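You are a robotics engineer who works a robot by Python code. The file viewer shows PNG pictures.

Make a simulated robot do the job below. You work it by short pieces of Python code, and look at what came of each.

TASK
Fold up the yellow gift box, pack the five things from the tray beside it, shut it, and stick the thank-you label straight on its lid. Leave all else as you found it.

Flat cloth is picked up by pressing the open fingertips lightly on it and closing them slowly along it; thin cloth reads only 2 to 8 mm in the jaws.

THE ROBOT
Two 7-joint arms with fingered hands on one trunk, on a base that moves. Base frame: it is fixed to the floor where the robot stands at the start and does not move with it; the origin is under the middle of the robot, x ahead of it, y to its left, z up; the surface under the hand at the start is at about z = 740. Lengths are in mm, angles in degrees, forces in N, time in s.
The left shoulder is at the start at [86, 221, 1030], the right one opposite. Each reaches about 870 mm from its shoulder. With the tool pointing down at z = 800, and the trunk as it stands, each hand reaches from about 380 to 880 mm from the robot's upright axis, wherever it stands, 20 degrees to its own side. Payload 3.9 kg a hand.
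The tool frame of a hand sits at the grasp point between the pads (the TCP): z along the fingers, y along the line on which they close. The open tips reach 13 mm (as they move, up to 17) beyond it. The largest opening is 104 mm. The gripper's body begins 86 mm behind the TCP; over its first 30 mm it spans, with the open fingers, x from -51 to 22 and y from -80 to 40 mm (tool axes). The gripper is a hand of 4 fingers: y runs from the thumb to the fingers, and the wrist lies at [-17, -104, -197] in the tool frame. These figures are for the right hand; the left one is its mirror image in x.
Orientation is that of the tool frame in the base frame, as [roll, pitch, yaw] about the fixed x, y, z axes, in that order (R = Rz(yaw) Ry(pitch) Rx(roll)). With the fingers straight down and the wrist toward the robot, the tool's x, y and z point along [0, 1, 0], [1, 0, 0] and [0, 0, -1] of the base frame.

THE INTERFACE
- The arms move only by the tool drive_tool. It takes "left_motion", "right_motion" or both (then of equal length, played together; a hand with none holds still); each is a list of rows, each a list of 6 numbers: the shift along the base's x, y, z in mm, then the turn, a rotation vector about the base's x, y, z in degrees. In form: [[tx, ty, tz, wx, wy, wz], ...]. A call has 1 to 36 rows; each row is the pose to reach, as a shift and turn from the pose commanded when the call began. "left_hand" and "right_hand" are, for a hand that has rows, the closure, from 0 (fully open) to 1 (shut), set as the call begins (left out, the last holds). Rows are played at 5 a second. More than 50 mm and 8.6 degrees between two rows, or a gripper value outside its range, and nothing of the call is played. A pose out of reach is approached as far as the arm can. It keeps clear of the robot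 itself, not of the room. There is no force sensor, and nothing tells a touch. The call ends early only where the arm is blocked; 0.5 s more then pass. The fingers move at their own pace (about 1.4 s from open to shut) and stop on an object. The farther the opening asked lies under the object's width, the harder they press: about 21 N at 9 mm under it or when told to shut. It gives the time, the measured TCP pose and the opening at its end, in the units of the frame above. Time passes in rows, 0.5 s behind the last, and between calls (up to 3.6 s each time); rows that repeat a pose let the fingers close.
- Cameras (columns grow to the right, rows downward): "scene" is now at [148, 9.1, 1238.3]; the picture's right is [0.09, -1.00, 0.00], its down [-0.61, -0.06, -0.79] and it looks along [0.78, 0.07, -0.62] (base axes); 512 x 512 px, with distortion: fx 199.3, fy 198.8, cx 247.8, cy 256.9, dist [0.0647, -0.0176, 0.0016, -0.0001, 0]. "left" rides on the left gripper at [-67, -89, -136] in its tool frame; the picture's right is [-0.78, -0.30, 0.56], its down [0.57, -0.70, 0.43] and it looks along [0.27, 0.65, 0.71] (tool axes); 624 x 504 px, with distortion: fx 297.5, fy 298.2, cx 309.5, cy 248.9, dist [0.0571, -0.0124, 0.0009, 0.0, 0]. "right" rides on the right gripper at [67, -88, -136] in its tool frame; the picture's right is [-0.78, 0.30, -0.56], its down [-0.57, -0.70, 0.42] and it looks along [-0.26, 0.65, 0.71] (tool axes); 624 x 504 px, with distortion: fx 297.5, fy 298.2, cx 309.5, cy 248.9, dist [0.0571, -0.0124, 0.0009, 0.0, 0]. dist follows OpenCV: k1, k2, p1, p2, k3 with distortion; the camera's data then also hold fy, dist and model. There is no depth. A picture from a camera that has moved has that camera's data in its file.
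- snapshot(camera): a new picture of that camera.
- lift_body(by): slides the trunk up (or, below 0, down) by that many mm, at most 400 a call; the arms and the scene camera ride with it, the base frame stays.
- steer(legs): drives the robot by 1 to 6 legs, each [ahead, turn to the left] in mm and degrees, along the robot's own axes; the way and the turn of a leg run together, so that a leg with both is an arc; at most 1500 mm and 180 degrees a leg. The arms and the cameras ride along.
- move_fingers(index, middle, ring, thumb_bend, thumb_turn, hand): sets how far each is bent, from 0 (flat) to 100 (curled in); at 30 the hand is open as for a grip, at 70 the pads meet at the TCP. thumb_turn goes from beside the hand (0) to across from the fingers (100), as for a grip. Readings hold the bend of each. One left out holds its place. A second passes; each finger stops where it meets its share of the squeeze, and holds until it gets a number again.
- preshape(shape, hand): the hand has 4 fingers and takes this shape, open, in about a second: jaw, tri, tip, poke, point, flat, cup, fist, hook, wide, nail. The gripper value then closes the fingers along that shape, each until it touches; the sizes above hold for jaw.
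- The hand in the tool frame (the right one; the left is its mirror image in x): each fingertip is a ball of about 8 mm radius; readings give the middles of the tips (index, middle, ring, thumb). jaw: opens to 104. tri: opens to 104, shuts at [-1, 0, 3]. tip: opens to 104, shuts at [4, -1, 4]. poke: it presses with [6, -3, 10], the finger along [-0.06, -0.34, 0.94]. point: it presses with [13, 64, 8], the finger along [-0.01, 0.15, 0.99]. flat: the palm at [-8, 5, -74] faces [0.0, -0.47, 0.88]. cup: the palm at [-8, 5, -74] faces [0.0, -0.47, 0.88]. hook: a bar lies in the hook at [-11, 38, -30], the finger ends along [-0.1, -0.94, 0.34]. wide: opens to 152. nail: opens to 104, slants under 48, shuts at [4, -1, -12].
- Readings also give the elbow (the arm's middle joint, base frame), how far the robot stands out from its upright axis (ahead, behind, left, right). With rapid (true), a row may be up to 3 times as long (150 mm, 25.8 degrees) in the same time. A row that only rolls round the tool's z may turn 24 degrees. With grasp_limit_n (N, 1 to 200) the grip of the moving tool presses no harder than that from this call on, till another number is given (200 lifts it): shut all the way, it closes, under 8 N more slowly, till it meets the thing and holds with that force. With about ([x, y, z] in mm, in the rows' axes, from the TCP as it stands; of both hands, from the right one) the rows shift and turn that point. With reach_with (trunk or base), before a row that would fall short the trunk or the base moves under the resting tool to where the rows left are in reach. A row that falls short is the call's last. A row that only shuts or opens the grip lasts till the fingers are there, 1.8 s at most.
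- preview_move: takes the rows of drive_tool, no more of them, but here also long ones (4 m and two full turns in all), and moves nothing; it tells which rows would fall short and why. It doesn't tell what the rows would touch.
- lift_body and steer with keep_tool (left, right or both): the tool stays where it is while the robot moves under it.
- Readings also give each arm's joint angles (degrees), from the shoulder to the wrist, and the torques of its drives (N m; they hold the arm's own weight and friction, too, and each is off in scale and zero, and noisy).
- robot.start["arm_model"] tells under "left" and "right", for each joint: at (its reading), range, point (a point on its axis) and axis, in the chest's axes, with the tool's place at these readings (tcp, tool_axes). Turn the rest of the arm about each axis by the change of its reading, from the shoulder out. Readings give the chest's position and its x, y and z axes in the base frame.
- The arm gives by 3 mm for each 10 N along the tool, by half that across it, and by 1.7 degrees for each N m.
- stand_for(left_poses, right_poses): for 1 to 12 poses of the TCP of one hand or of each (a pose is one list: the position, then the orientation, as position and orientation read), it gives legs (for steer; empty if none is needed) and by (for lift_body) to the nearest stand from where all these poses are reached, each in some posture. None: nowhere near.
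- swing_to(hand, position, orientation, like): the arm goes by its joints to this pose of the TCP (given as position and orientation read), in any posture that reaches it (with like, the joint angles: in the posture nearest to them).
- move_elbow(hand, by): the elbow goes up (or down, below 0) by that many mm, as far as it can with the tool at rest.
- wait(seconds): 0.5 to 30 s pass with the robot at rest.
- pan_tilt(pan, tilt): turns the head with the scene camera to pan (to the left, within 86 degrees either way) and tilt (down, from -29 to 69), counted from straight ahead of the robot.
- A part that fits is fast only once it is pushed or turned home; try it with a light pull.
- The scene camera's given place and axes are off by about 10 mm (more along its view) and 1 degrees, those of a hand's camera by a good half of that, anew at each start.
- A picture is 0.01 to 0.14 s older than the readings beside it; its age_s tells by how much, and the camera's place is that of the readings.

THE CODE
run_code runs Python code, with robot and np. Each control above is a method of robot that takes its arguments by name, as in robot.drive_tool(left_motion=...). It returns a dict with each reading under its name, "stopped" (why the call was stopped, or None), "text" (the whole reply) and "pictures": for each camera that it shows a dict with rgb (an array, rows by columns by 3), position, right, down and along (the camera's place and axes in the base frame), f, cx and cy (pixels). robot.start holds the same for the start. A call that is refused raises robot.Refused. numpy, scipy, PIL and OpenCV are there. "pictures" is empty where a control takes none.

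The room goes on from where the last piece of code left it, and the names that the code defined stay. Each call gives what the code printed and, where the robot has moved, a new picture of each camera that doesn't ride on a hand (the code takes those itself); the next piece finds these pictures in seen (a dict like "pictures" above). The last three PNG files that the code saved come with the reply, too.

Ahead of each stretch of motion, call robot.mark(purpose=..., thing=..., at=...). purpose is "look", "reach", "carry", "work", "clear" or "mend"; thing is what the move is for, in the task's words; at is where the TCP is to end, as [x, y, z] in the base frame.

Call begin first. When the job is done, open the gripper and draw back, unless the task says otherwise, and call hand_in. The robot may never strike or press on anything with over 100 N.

Request:
begin()

```text
The code runs in /workdir/runs/start0.
time_s: 0.0
left_position: [559.5, 226.0, 1019.3]
left_orientation: [-179.9, 0.1, 90.1]
left_width: 103.6
left_shape: jaw
left_bend: [30.0, 30.0, 30.0, 30.0, 98.0]
left_fingertips: [[-12.4, 59.4, 3.0], [10.9, 60.2, 4.9], [35.0, 59.9, 0.1], [0.2, -59.8, 1.0]]
left_joint angles: [50.9, 47.5, -9.6, 119.1, 51.5, -115.2, 43.0]
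left_joint torques: [19.06, 5.14, 6.0, 2.88, -0.68, 0.63, 0.34]
left_elbow: [302.4, 397.3, 941.1]
right_position: [502.2, -230.1, 956.2]
right_orientation: [-180.0, 0.0, 89.9]
right_width: 103.4
right_shape: jaw
right_bend: [30.0, 30.0, 30.0, 30.0, 98.0]
right_fingertips: [[12.4, 59.2, 2.7], [-11.4, 59.7, 4.2], [-35.2, 58.9, 0.1], [0.4, -60.3, 1.1]]
right_joint angles: [33.8, 50.8, -5.8, 135.6, 51.2, -112.2, 47.6]
right_joint torques: [11.12, 6.33, 6.47, 1.45, -1.03, 0.53, 0.05]
right_elbow: [240.2, -426.8, 893.0]
trunk travel left (down, up): [-475.0, 465.0]
robot x, y, heading: [1.9, -4.2, 0.0]
stands out: [636.0, 235.0, 475.0, 505.0]
chest position: [0.2, -0.2, 1021.7]
chest axes: [[1.0, 0.0, -0.0002], [0.0, 1.0, 0.0], [0.0002, 0.0, 1.0]]
head pan, tilt: [5.4, 38.0]
at 0 s; pictures: scene
```

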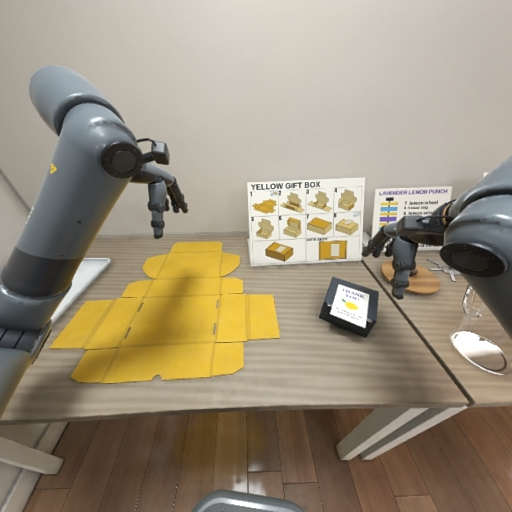

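```python
from PIL import Image
import cv2, json
def save(p,name,scale=1,crop=None):
    im=Image.fromarray(p['rgb'])
    if crop: im=im.crop(crop)
    if scale!=1: im=im.resize((int(im.width*scale),int(im.height*scale)),Image.LANCZOS)
    im.save(name)
print(robot.start.keys())
print(robot.start['arm_model'])
S={}
for c in ['scene','left','right']:
    r=robot.snapshot(camera=c); S[c]=r['pictures'][c]
    print({k:v for k,v in S[c].items() if k!='rgb'})
save(S['scene'],'s.png',2.5);save(S['left'],'l.png',2);save(S['right'],'r.png',2)
```

```text
dict_keys(['stopped', 'text', 'time_s', 'left_position', 'left_orientation', 'left_width', 'left_shape', 'left_bend', 'left_fingertips', 'left_joint angles', 'left_joint torques', 'left_elbow', 'right_position', 'right_orientation', 'right_width', 'right_shape', 'right_bend', 'right_fingertips', 'right_joint angles', 'right_joint torques', 'right_elbow', 'trunk travel left (down, up)', 'robot x, y, heading', 'stands out', 'chest position', 'chest axes', 'head pan, tilt', 'pictures', 'arm_model'])
{'left': {'at': [50.94, 47.5, -9.62, 119.12, 51.48, -115.15, 42.99], 'range': [[-66.0, 170.0], [-23.0, 147.0], [-147.0, 147.0], [2.0, 144.0], [-164.0, 164.0], [-115.0, 115.0], [-172.0, 172.0]], 'point': [[69.8, 153.5, 0.1], [85.8, 220.8, 7.3], [143.9, 276.6, -24.8], [300.1, 396.4, -80.8], [357.3, 340.7, -0.7], [454.3, 242.7, 195.5], [487.4, 242.7, 151.6]], 'axis': [[0.0, -0.9553, -0.2955], [0.63, -0.2295, 0.7419], [-0.6704, -0.643, 0.3704], [0.2812, -0.6821, -0.675], [-0.2737, 0.6172, -0.7377], [-0.5445, -0.7317, -0.4102], [-0.6014, -0.0004, 0.799]], 'slides': [False, False, False, False, False, False, False], 'tcp': [558.6, 226.0, -1.1], 'tool_axes': [[-0.0005, 1.0, 0.0001], [1.0, 0.0005, -0.0005], [-0.0005, 0.0001, -1.0]]}, 'right':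 {'at': [33.78, 50.8, -5.75, 135.56, 51.22, -112.23, 47.65], 'range': [[-66.0, 170.0], [-23.0, 147.0], [-147.0, 147.0], [2.0, 144.0], [-164.0, 164.0], [-115.0, 115.0], [-172.0, 172.0]], 'point': [[69.8, -153.5, 0.1], [81.2, -222.0, 3.4], [121.4, -285.6, -39.8], [240.7, -427.2, -126.8], [298.1, -363.0, -53.5], [397.0, -245.9, 130.8], [430.1, -245.9, 86.9]], 'axis': [[0.0, -0.9553, 0.2955], [-0.8311, -0.1643, -0.5313], [0.4631, -0.7334, -0.4977], [-0.223, -0.6399, 0.7354], [0.27, 0.6843, 0.6773], [0.5906, -0.6733, 0.4449], [0.6018, 0.0002, -0.7986]], 'slides': [False, False, False, False, False, False, False], 'tcp': [501.4, -229.0, -65.7], 'tool_axes': [[-0.0005, 1.0, -0.0002], [1.0, 0.0005, 0.0], [0.0, -0.0002, -1.0]]}}
{'position': array([ 148. ,    9.1, 1238.3]), 'right': array([ 0.0932, -0.9956,  0.    ]), 'down': array([-0.6131, -0.0574, -0.7879]), 'along': array([ 0.7845,  0.0735, -0.6158]), 'f': 199.3, 'cx': 247.8, 'cy': 256.9, 'fy': 198.8, 'dist': array([ 0.0647, -0.0176,  0.0016, -0.0001,  0.    ]), 'model': 'radial', 'age_s': 0.037}
{'position': array([ 471.7,  156.9, 1157.6]), 'right': array([-0.2977, -0.7758, -0.5564]), 'down': array([-0.7015,  0.5731, -0.4237]), 'along': array([ 0.6475,  0.2642, -0.7148]), 'f': 297.5, 'cx': 309.5, 'cy': 248.9, 'fy': 298.2, 'dist': array([ 0.0571, -0.0124,  0.0009,  0.    ,  0.    ]), 'model': 'radial', 'age_s': 0.027}
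{'position': array([ 413.9, -161.3, 1094. ]), 'right': array([ 0.2978, -0.7747,  0.5579]), 'down': array([-0.6996, -0.5747, -0.4245]), 'along': array([ 0.6495, -0.2639, -0.7131]), 'f': 297.5, 'cx': 309.5, 'cy': 248.9, 'fy': 298.2, 'dist': array([ 0.0571, -0.0124,  0.0009,  0.    ,  0.    ]), 'model': 'radial', 'age_s': 0.038}
at 0 s; pictures: s.png, l.png, r.png
```

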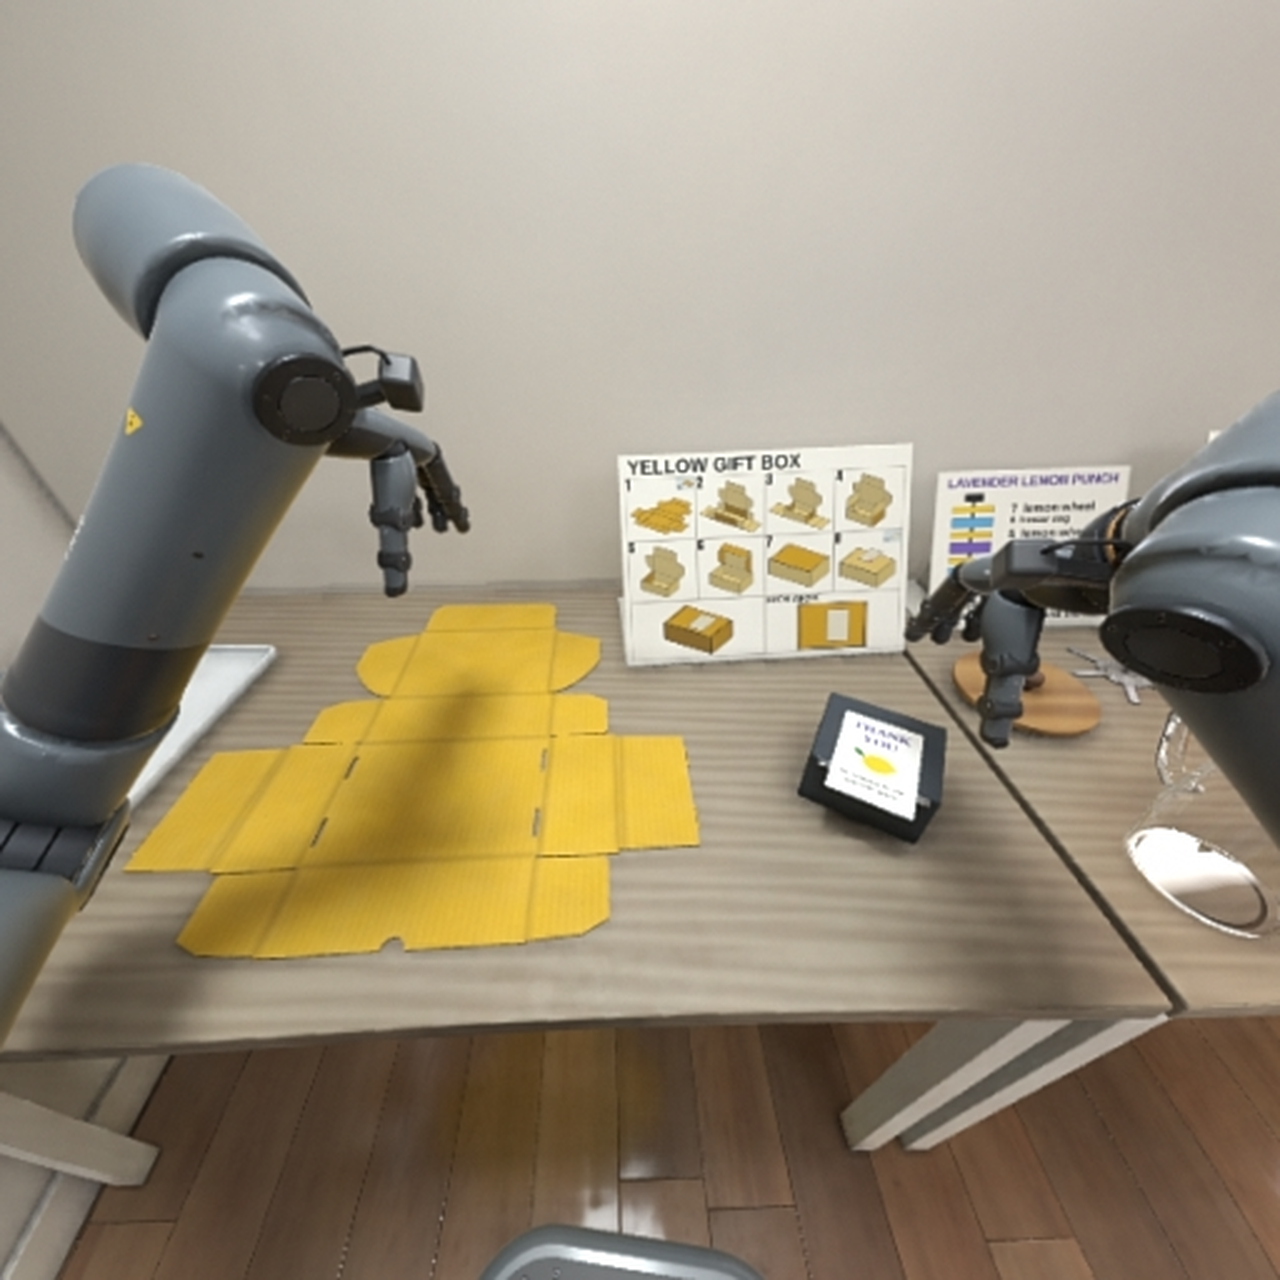

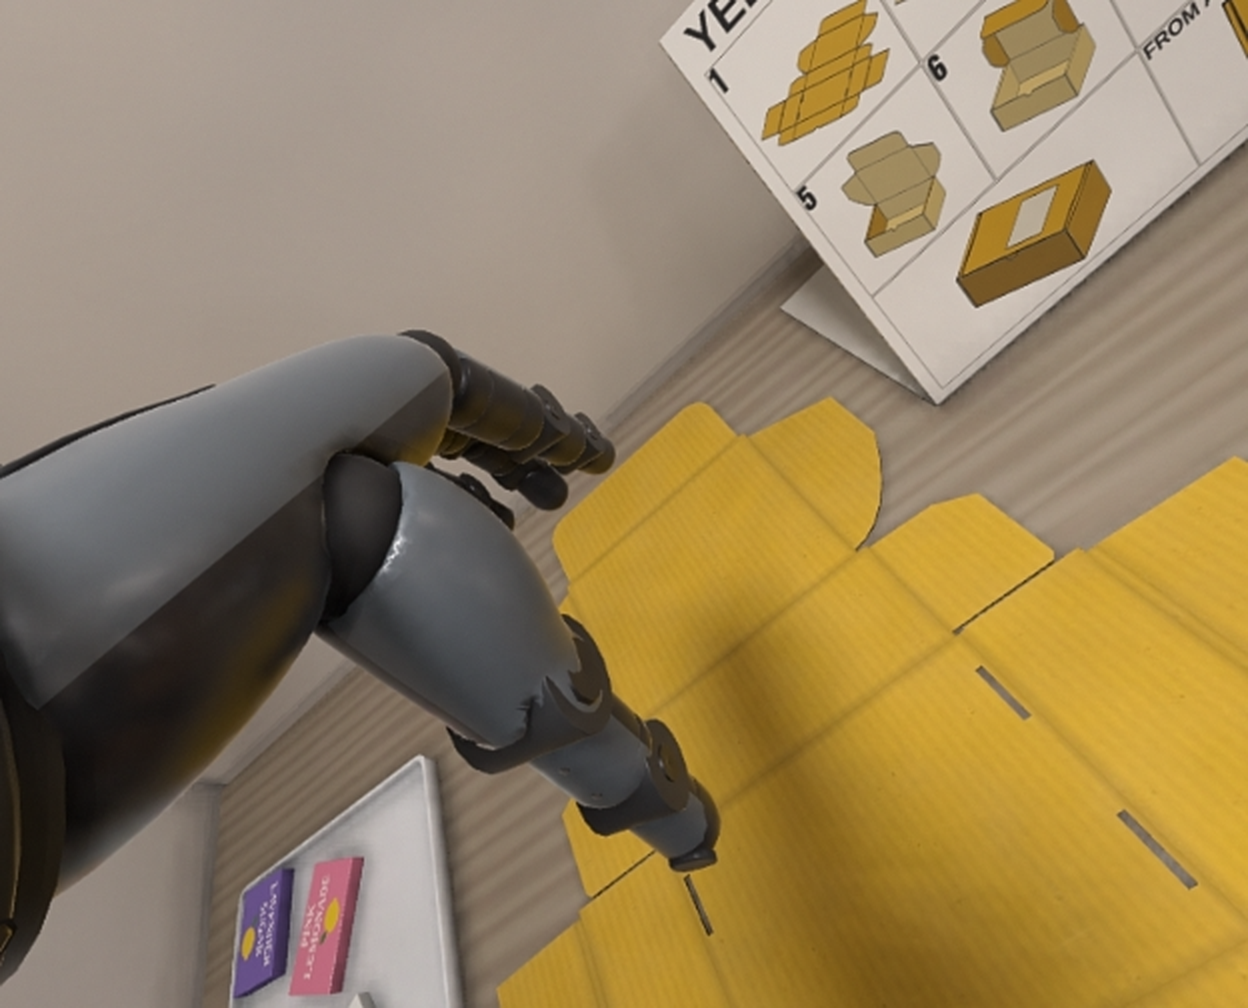

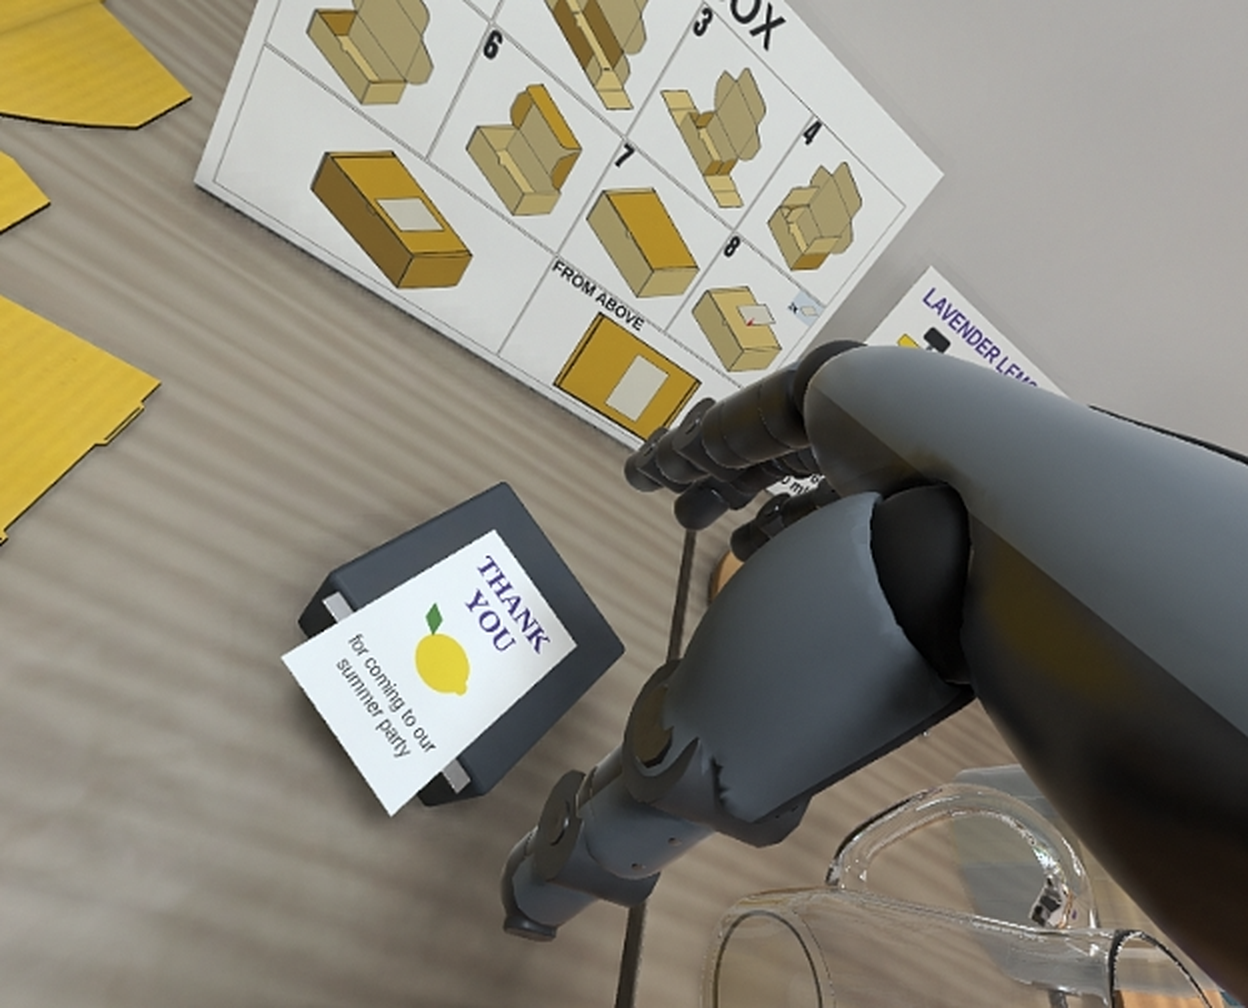

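```python
def K(p): return np.array([[p['f'],0,p['cx']],[0,p['fy'],p['cy']],[0,0,1.]])
def Rc(p): return np.array([p['right'],p['down'],p['along']])
def ray(p,uv):
    n=cv2.undistortPoints(np.array(uv,float).reshape(-1,1,2),K(p),np.array(p['dist'],float)).reshape(-1,2)
    d=np.c_[n,np.ones(len(n))]@Rc(p)
    return d/np.linalg.norm(d,axis=1)[:,None]
def onz(p,uv,z):
    d=ray(p,uv); o=np.array(p['position']); t=(z-o[2])/d[:,2]
    return o+d*t[:,None]
def proj(p,X):
    X=np.array(X,float).reshape(-1,3); c=(X-np.array(p['position']))@Rc(p).T
    x=c[:,0]/c[:,2];y=c[:,1]/c[:,2];k1,k2,p1,p2,k3=p['dist'];r2=x*x+y*y
    f=1+k1*r2+k2*r2*r2
    xd=x*f+2*p1*x*y+p2*(r2+2*x*x); yd=y*f+p1*(r2+2*y*y)+2*p2*x*y
    uv=np.c_[xd*p['f']+p['cx'],yd*p['fy']+p['cy']]
    uv[(c[:,2]<=0)|(r2>4)]=-1000
    return uv
def tri(ps,uvs):
    A=np.zeros((3,3));b=np.zeros(3);L=[]
    for p,uv in zip(ps,uvs):
        d=ray(p,[uv])[0];o=np.array(p['position']);M=np.eye(3)-np.outer(d,d);A+=M;b+=M@o;L.append((M,o))
    X=np.linalg.solve(A,b)
    return X.round(1),[round(float(np.linalg.norm(M@(X-o))),1) for M,o in L]
def ortho(p,z,xr,yr,s=1.5,name=None,grid=50):
    xs=np.arange(xr[1],xr[0],-1/s);ys=np.arange(yr[1],yr[0],-1/s)
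    Y,X=np.meshgrid(ys,xs);uv=proj(p,np.c_[X.ravel(),Y.ravel(),np.full(X.size,z)]).astype(np.float32)
    im=cv2.remap(p['rgb'],uv[:,0].reshape(X.shape),uv[:,1].reshape(X.shape),cv2.INTER_CUBIC)
    im=np.ascontiguousarray(im)
    if grid:
        ov=im.copy()
        for x in range(int(np.ceil(xr[0]/grid)*grid),int(xr[1]),grid):
            v=int(round((xr[1]-x)*s));cv2.line(ov,(0,v),(im.shape[1],v),(0,0,255),1);cv2.putText(im,str(x),(2,v-2),0,.4,(255,0,0),1);cv2.putText(ov,str(x),(2,v-2),0,.4,(255,0,0),1)
        for y in range(int(np.ceil(yr[0]/grid)*grid),int(yr[1]),grid):
            u=int(round((yr[1]-y)*s));cv2.line(ov,(u,0),(u,im.shape[0]),(0,0,255),1);cv2.putText(im,str(y),(u+2,12),0,.4,(255,0,0),1);cv2.putText(ov,str(y),(u+2,12),0,.4,(255,0,0),1)
        im=cv2.addWeighted(im,.75,ov,.25,0)
    if name: Image.fromarray(im).save(name)
    return im
ortho(S['scene'],742,(300,950),(-250,600),1.5,'o1.png')
ortho(S['left'],742,(300,950),(-150,800),1.4,'o2.png')
# card
def rect(p,q,W,H):
    d=cv2.undistortPoints(np.array(q,float).reshape(-1,1,2),K(p),np.array(p['dist'],float)).reshape(-1,2)
    Hm=cv2.getPerspectiveTransform(np.float32([[0,0],[W,0],[W,H],[0,H]]),np.float32(d))
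    u,v=np.meshgrid(np.arange(W),np.arange(H));n=cv2.perspectiveTransform(np.float32(np.c_[u.ravel(),v.ravel()]).reshape(-1,1,2),Hm).reshape(-1,2)
    X=np.c_[n,np.ones(len(n))]@Rc(p)*100+p['position'];uv=proj(p,X).astype(np.float32)
    return cv2.remap(p['rgb'],uv[:,0].reshape(H,W),uv[:,1].reshape(H,W),cv2.INTER_CUBIC)
c=np.array([(618,456),(913,444),(905,652),(627,665)])/2.5
print(tri([S['scene'],S['left'],S['right']],[c[3],(469,202),(97,92)]))
print(tri([S['scene'],S['left']],[c[0],(330,20)]))
print(tri([S['scene'],S['right']],[c[1],(471.5,87)]))
save(S['right'],'card.png',5,(120,0,450,230))
```

```text
(array([727. ,  55.4, 747.4]), [6.7, 4.5, 4.1])
(array([ 880.2,   80. , 1004.2]), [0.8, 0.8])
(array([ 898.9, -318.3, 1018.8]), [6.1, 6.1])
at 0 s; pictures: o1.png, o2.png, card.png
```

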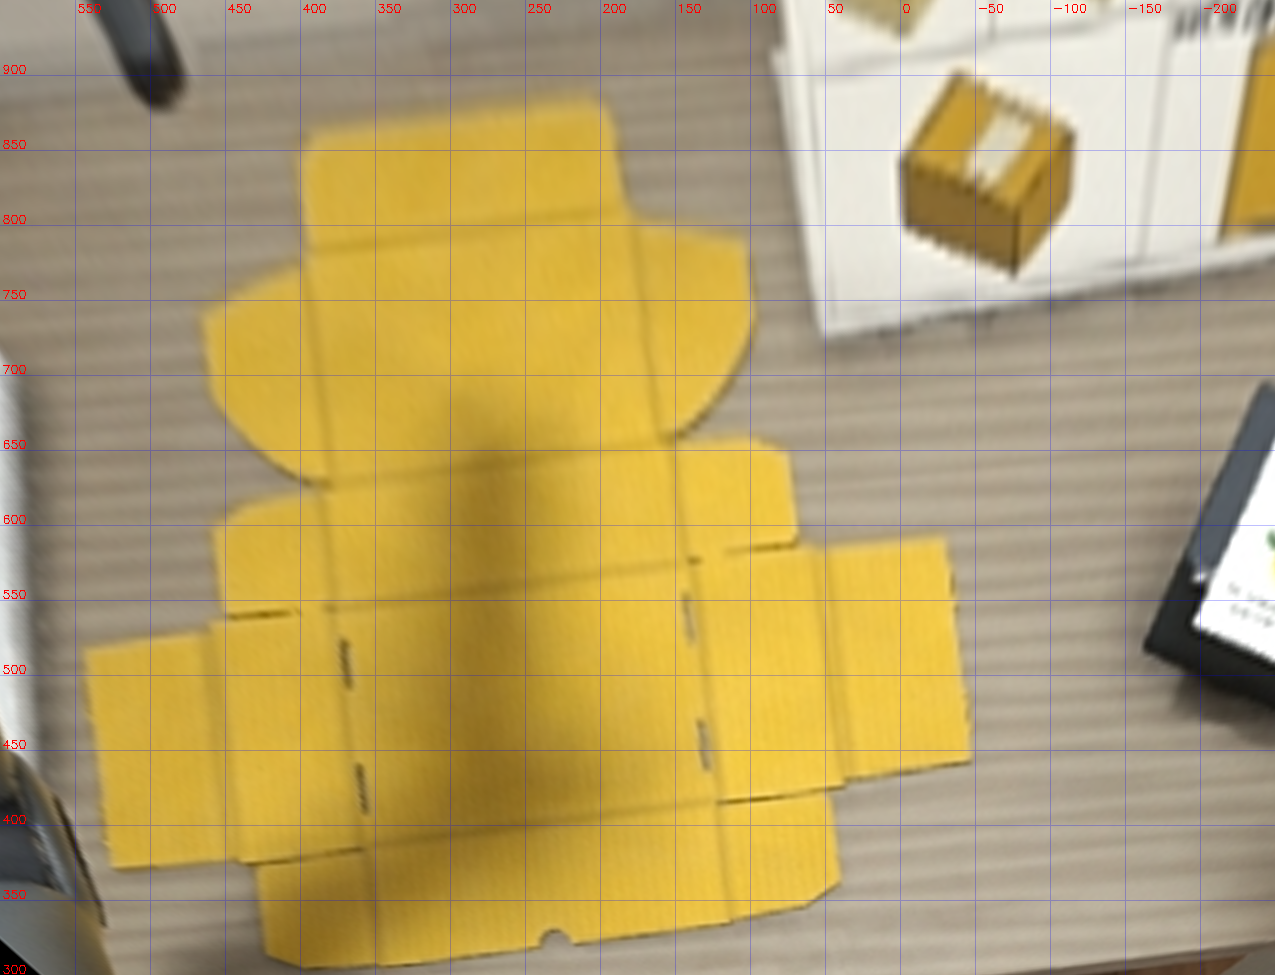

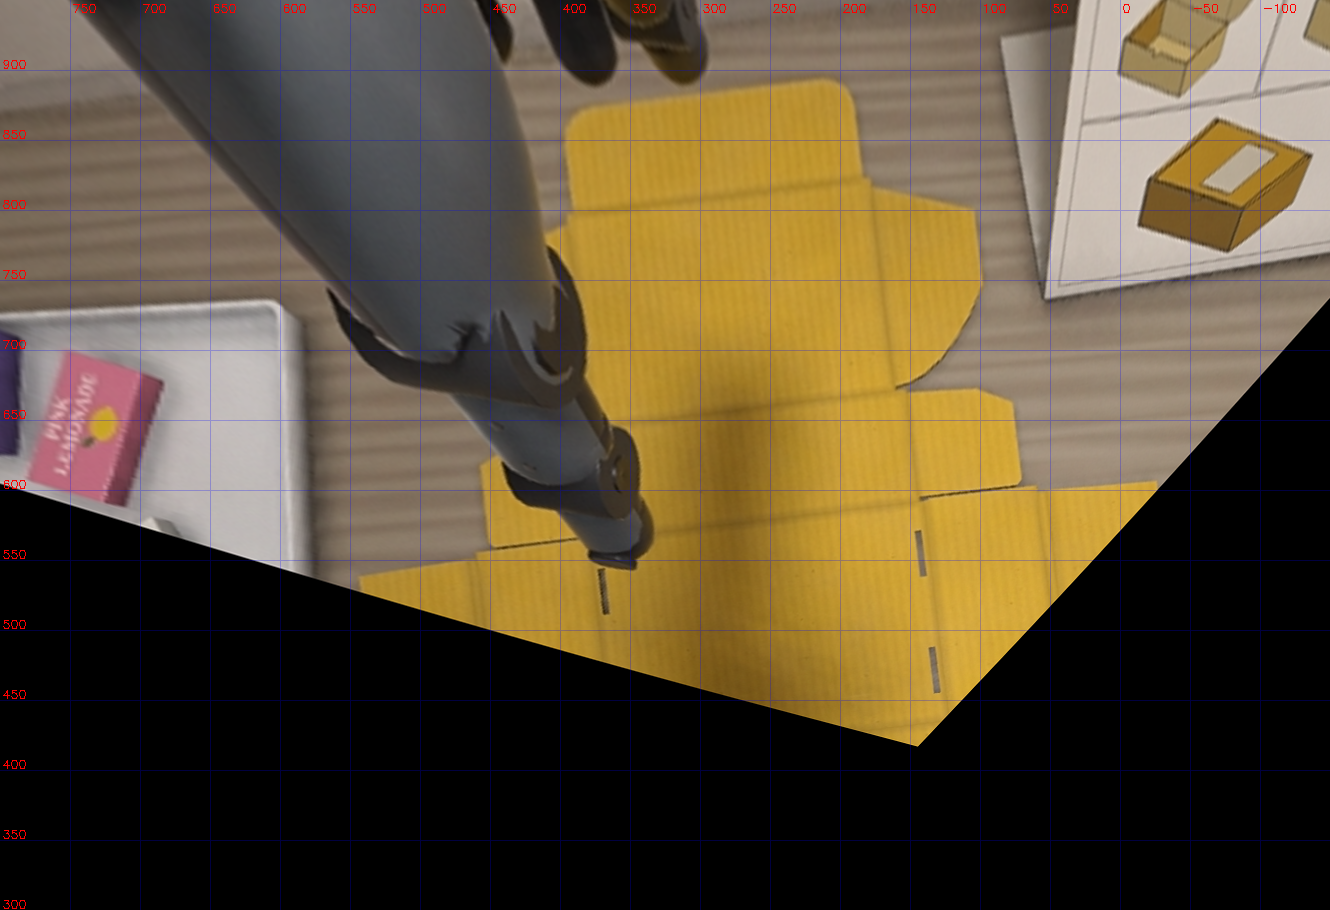

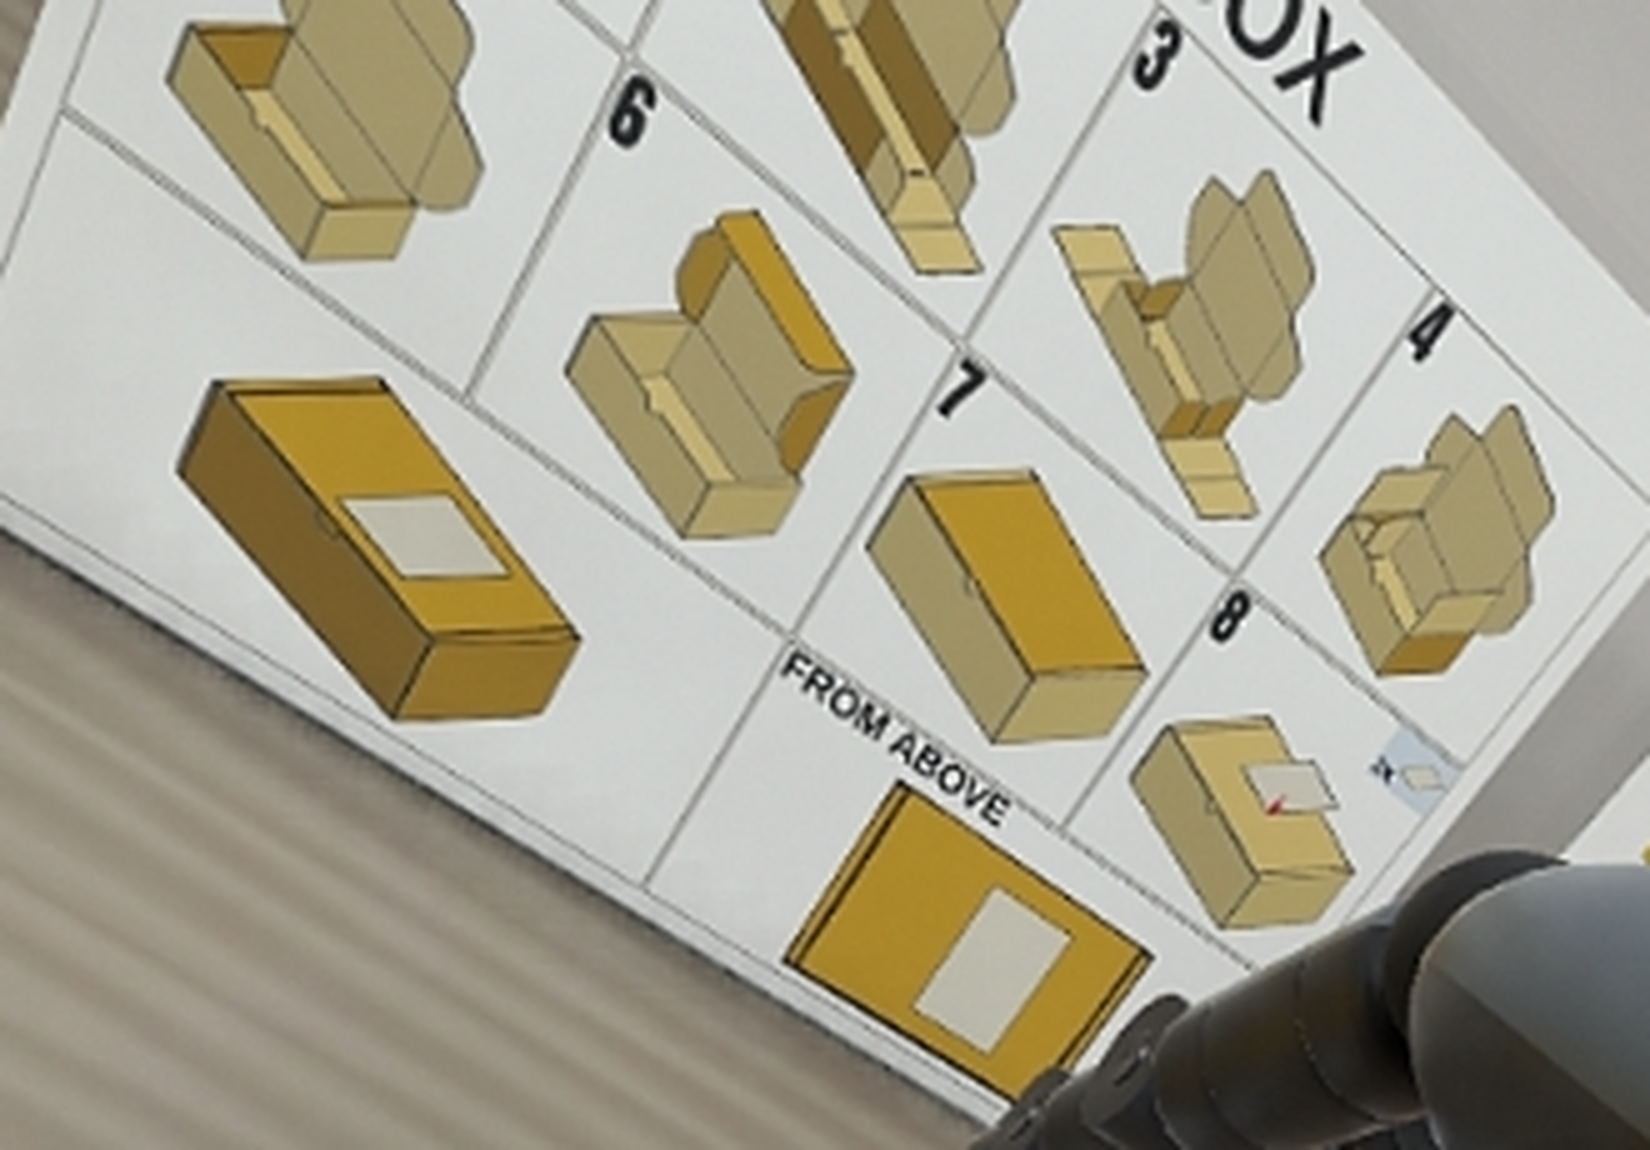

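```python
def avg(cam,n=6):
    ps=[robot.snapshot(camera=cam)['pictures'][cam] for i in range(n)]
    p=dict(ps[-1]);p['rgb']=np.mean([q['rgb'] for q in ps],0).round().astype(np.uint8);return p
A0={c:avg(c,4) for c in ['scene','left','right']}
save(A0['right'],'a.png',5,(0,0,160,290))
save(A0['left'],'b.png',4,(260,170,624,504))
save(A0['scene'],'c.png',5.5,(40,225,300,430))
print(robot.snapshot(camera='scene')['time_s'] if 'time_s' in robot.snapshot(camera='scene') else robot.snapshot(camera='scene').keys())
```

```text
dict_keys(['stopped', 'text', 'taken', 'pictures'])
at 0 s; pictures: a.png, b.png, c.png
```

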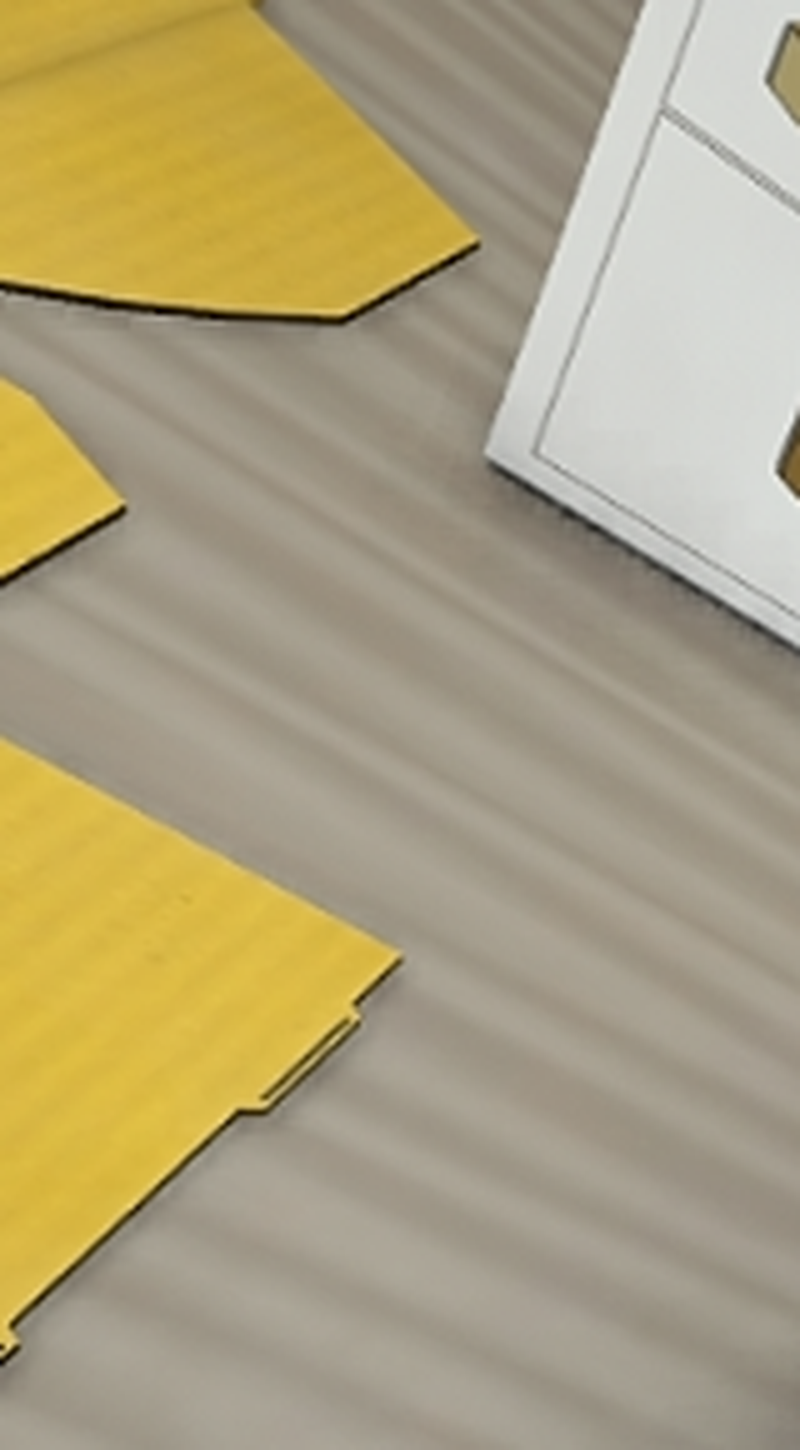

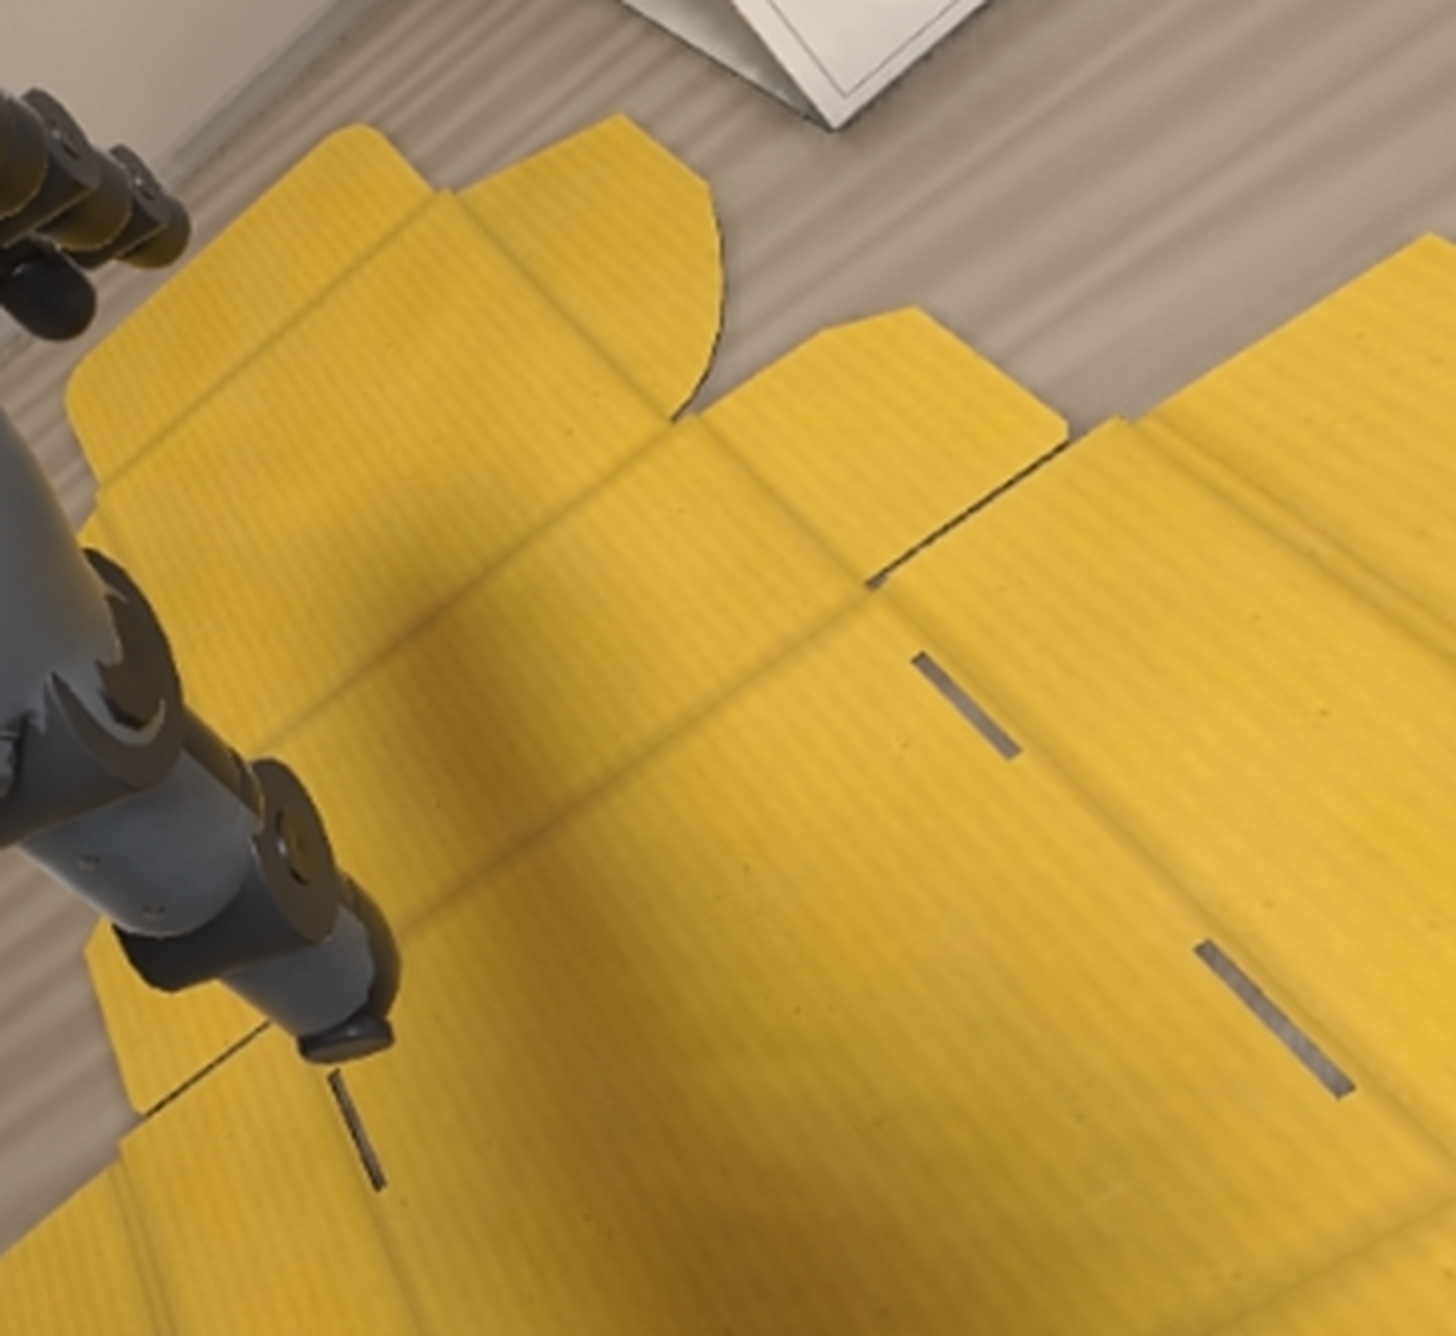

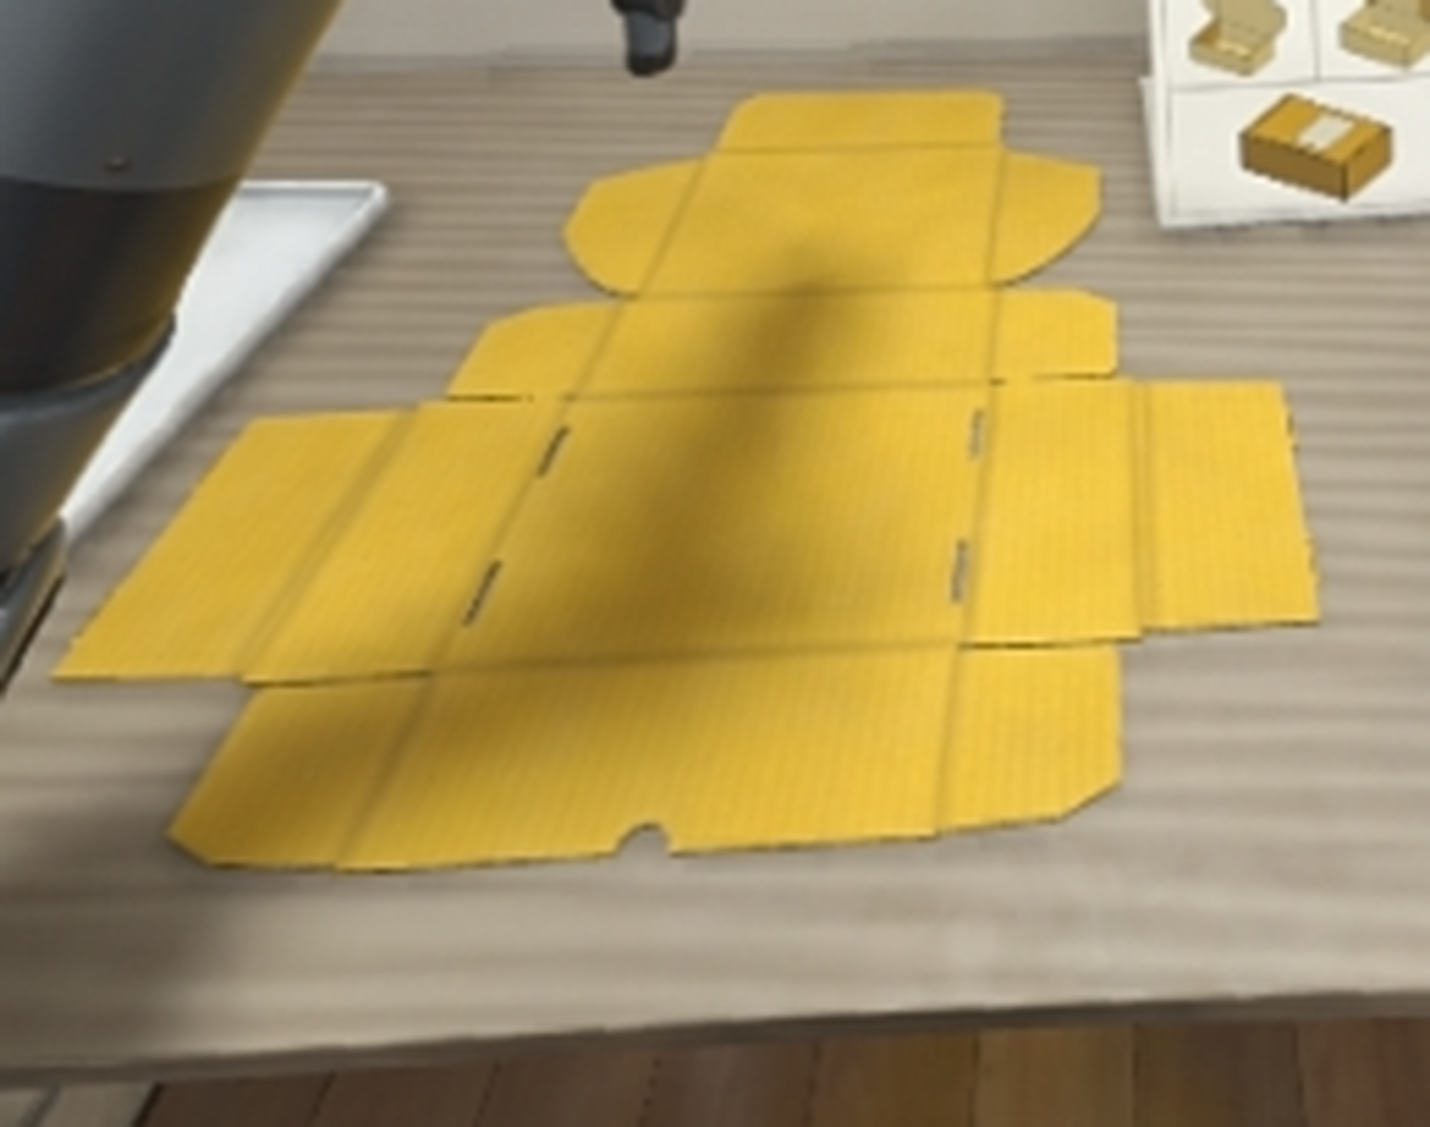

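```python
from scipy.optimize import least_squares
from scipy.spatial.transform import Rotation as Rot
def px(X,Y,s,o): return (o[0]+(X+.5)/s-.5,o[1]+(Y+.5)/s-.5)
Lp=dict(sRB0=(917,656),sRB1=(1014,754),sRF0=(1203,946),sRF1=(1347,1091),sLB0=(334,1073),sLB1=(380,1188),wR0=(622,115),wR1=(709,186),eRB0=(915,307),eRB1=(1068,428),iR0=(1428,232),oR0=(1118,416),lidR=(450,189),oL0=(120,1143),eLB0=(86,957),cardBL=(836,130),lidL=(97,490))
Sp=dict(sRB0=(979,410),sRB1=(974,457),sRF0=(962,541),sRF1=(957,602),sLB0=(565,428),sLB1=(541,475),wR0=(1100,167),wR1=(1101,205),eRB0=(1116,303),eRB1=(1117,372),iR0=(1283,383),oL0=(420,404),eLB0=(488,324),cardBL=(1162,226),lidR=(1005,146),lidL=(708,151),oR0=(1133,380))
Rp=dict(wR0=(480,240),wR1=(343,314),eRB0=(126,506),iR0=(402,956),cardBL=(486,457))
obs=[('left',k,px(*v,4,(260,170))) for k,v in Lp.items()]+[('scene',k,px(*v,5.5,(40,225))) for k,v in Sp.items()]+[('right',k,px(*v,5,(0,0))) for k,v in Rp.items()]
obs+=[('scene','cardTL',px(618,456,2.5,(0,0))),('left','cardTL',px(660,40,2,(0,0))),('scene','cardTR',px(913,444,2.5,(0,0))),('right','cardTR',px(943,174,2,(0,0)))]
for k,a,b in [('lab0',(845,709),(493,530)),('lab1',(923,731),(579,647)),('lab2',(913,821),(390,815)),('lab3',(824,785),(282,658))]:
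    obs+=[('scene',k,px(*a,2.5,(0,0))),('right',k,px(*b,2,(0,0)))]
def corr(p,c):
    q=dict(p);R=Rc(p);q['position']=np.array(p['position'])+np.array(c[:3])@R
    R2=Rot.from_rotvec(np.radians(c[3:6])).as_matrix()@R
    q['right'],q['down'],q['along']=R2;return q
names=sorted({o[1] for o in obs});cams=['scene','left','right']
X0=np.array([tri([A0[c] for c,k,u in obs if k==n],[u for c,k,u in obs if k==n])[0] for n in names])
def res(v):
    C={c:corr(A0[c],v[6*i:6*i+6]) for i,c in enumerate(cams)};X=v[18:].reshape(-1,3)
    r=[(proj(C[c],X[names.index(k)])[0]-u)/.4 for c,k,u in obs]
    r.append(v[:18]/np.array([6,6,10,.7,.7,.7]+[3.5,3.5,5,.4,.4,.4]*2))
    zs=np.array([X[names.index(n),2] for n in names if n[0]=='s'])
    r.append((zs-zs.mean())/.2);r.append([(X[names.index('cardBL'),2]-zs.mean()+1)/1,(zs.mean()-742)/3])
    return np.concatenate(r)
s=least_squares(res,np.r_[np.zeros(18),X0.ravel()])
print(s.x[:18].reshape(3,6).round(2),np.sqrt(np.mean(s.fun**2)))
for n,x in zip(names,s.x[18:].reshape(-1,3)): print(n,x.round(1))
CAL={c:s.x[6*i:6*i+6] for i,c in enumerate(cams)}
```

```text
[[ 1.460e+00 -1.025e+01  1.544e+01  5.900e-01  2.400e-01 -8.700e-01]
 [-1.540e+00  3.260e+00 -5.980e+00  9.000e-02  2.000e-02 -1.200e-01]
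 [-1.000e-02  2.470e+00  5.630e+00  3.000e-02 -4.000e-01  2.200e-01]] 0.6105560217420668
cardBL [732.2  55.5 741.4]
cardTL [ 889.7   79.  1000.6]
cardTR [ 904.8 -318.5 1011.4]
eLB0 [608.9 459.4 745.5]
eRB0 [659.4  78.5 738.6]
eRB1 [602.9  72.1 736.6]
iR0 [602.2 -25.7 739.5]
lab0 [ 599.3 -209.7  805.7]
lab1 [ 563.8 -280.3  813.7]
lab2 [ 460.1 -234.2  802.6]
lab3 [ 492.3 -162.3  803.2]
lidL [796.2 399.  739.9]
lidR [821.3 180.7 737. ]
oL0 [549.8 465.5 741.1]
oR0 [599.   60.4 736.5]
sLB0 [538.  374.9 741.9]
sLB1 [505.9 372.  741.9]
sRB0 [565.5 146.9 741.9]
sRB1 [533.2 142.9 741.9]
sRF0 [481.3 136.9 741.9]
sRF1 [449.2 132.8 741.9]
wR0 [797.1 106.1 739.3]
wR1 [743.8  99.7 740.3]
at 0 s; pictures: none, as the robot has not moved
```

```python
sc=corr(A0['scene'],CAL['scene'])
print('baseboard',onz(sc,np.array([(60,1280),(175,1062)])/2.5,0).round())
print('table edge',onz(sc,np.array([(2,1052),(640,1012),(1170,1003)])/2.5,740).round())
print('leg',onz(sc,np.array([(140,1187),(160,1150),(850,1150),(910,1150)])/2.5,0).round())
print('base front',onz(sc,np.array([(560,1226),(720,1246)])/2.5,250).round())
lc=corr(A0['left'],CAL['left'])
print('table far corner',onz(lc,np.array([(220,787),(208,1000),(810,240)])/2,740).round())
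print('tray',onz(lc,np.array([(425,757),(240,890),(460,1000)])/2,755).round())
ortho(sc,742,(230,950),(-250,600),1.5,'o1.png')
def simleg(legs,x=0,y=0,h=0):
    for a,t in legs:
        n=50
        for i in range(n):
            h+=t/n/2;x+=a/n*np.cos(np.radians(h));y+=a/n*np.sin(np.radians(h));h+=t/n/2
        print('  ',round(x),round(y),round(h,1))
simleg([[-420,0],[210,54],[210,-47]])
ps=lambda u,v,z,yaw:[495+u*.993-v*.118,255+u*.118+v*.993,z,180,0,90+6.8+yaw]
print(robot.stand_for(left_poses=[ps(-160,60,760,0),ps(0,290,760,-90),ps(150,150,900,-45)],right_poses=[ps(-160,-60,760,0),ps(0,-290,760,90),ps(150,-150,900,45)])['text'])
```

```text
baseboard [[110. 872.   0.]
 [376. 894.   0.]]
table edge [[ 246.  504.  740.]
 [ 306.   12.  740.]
 [ 355. -411.  740.]]
leg [[ 218.  827.    0.]
 [ 262.  828.    0.]
 [ 357. -349.    0.]
 [ 367. -450.    0.]]
base front [[218. 103. 250.]
 [219. -96. 250.]]
table far corner [[857. 952. 740.]
 [638. 918. 740.]
 [970.  26. 740.]]
tray [[717. 589. 755.]
 [711. 860. 755.]
 [534. 573. 755.]]
   -420 0 0.0
   -240 92 54.0
   -64 195 7.0
legs: [[0.0, 63.4], [167.7, 0.0], [0.0, -63.4]]
by: 200.0
at 0 s; pictures: scene, o1.png
```

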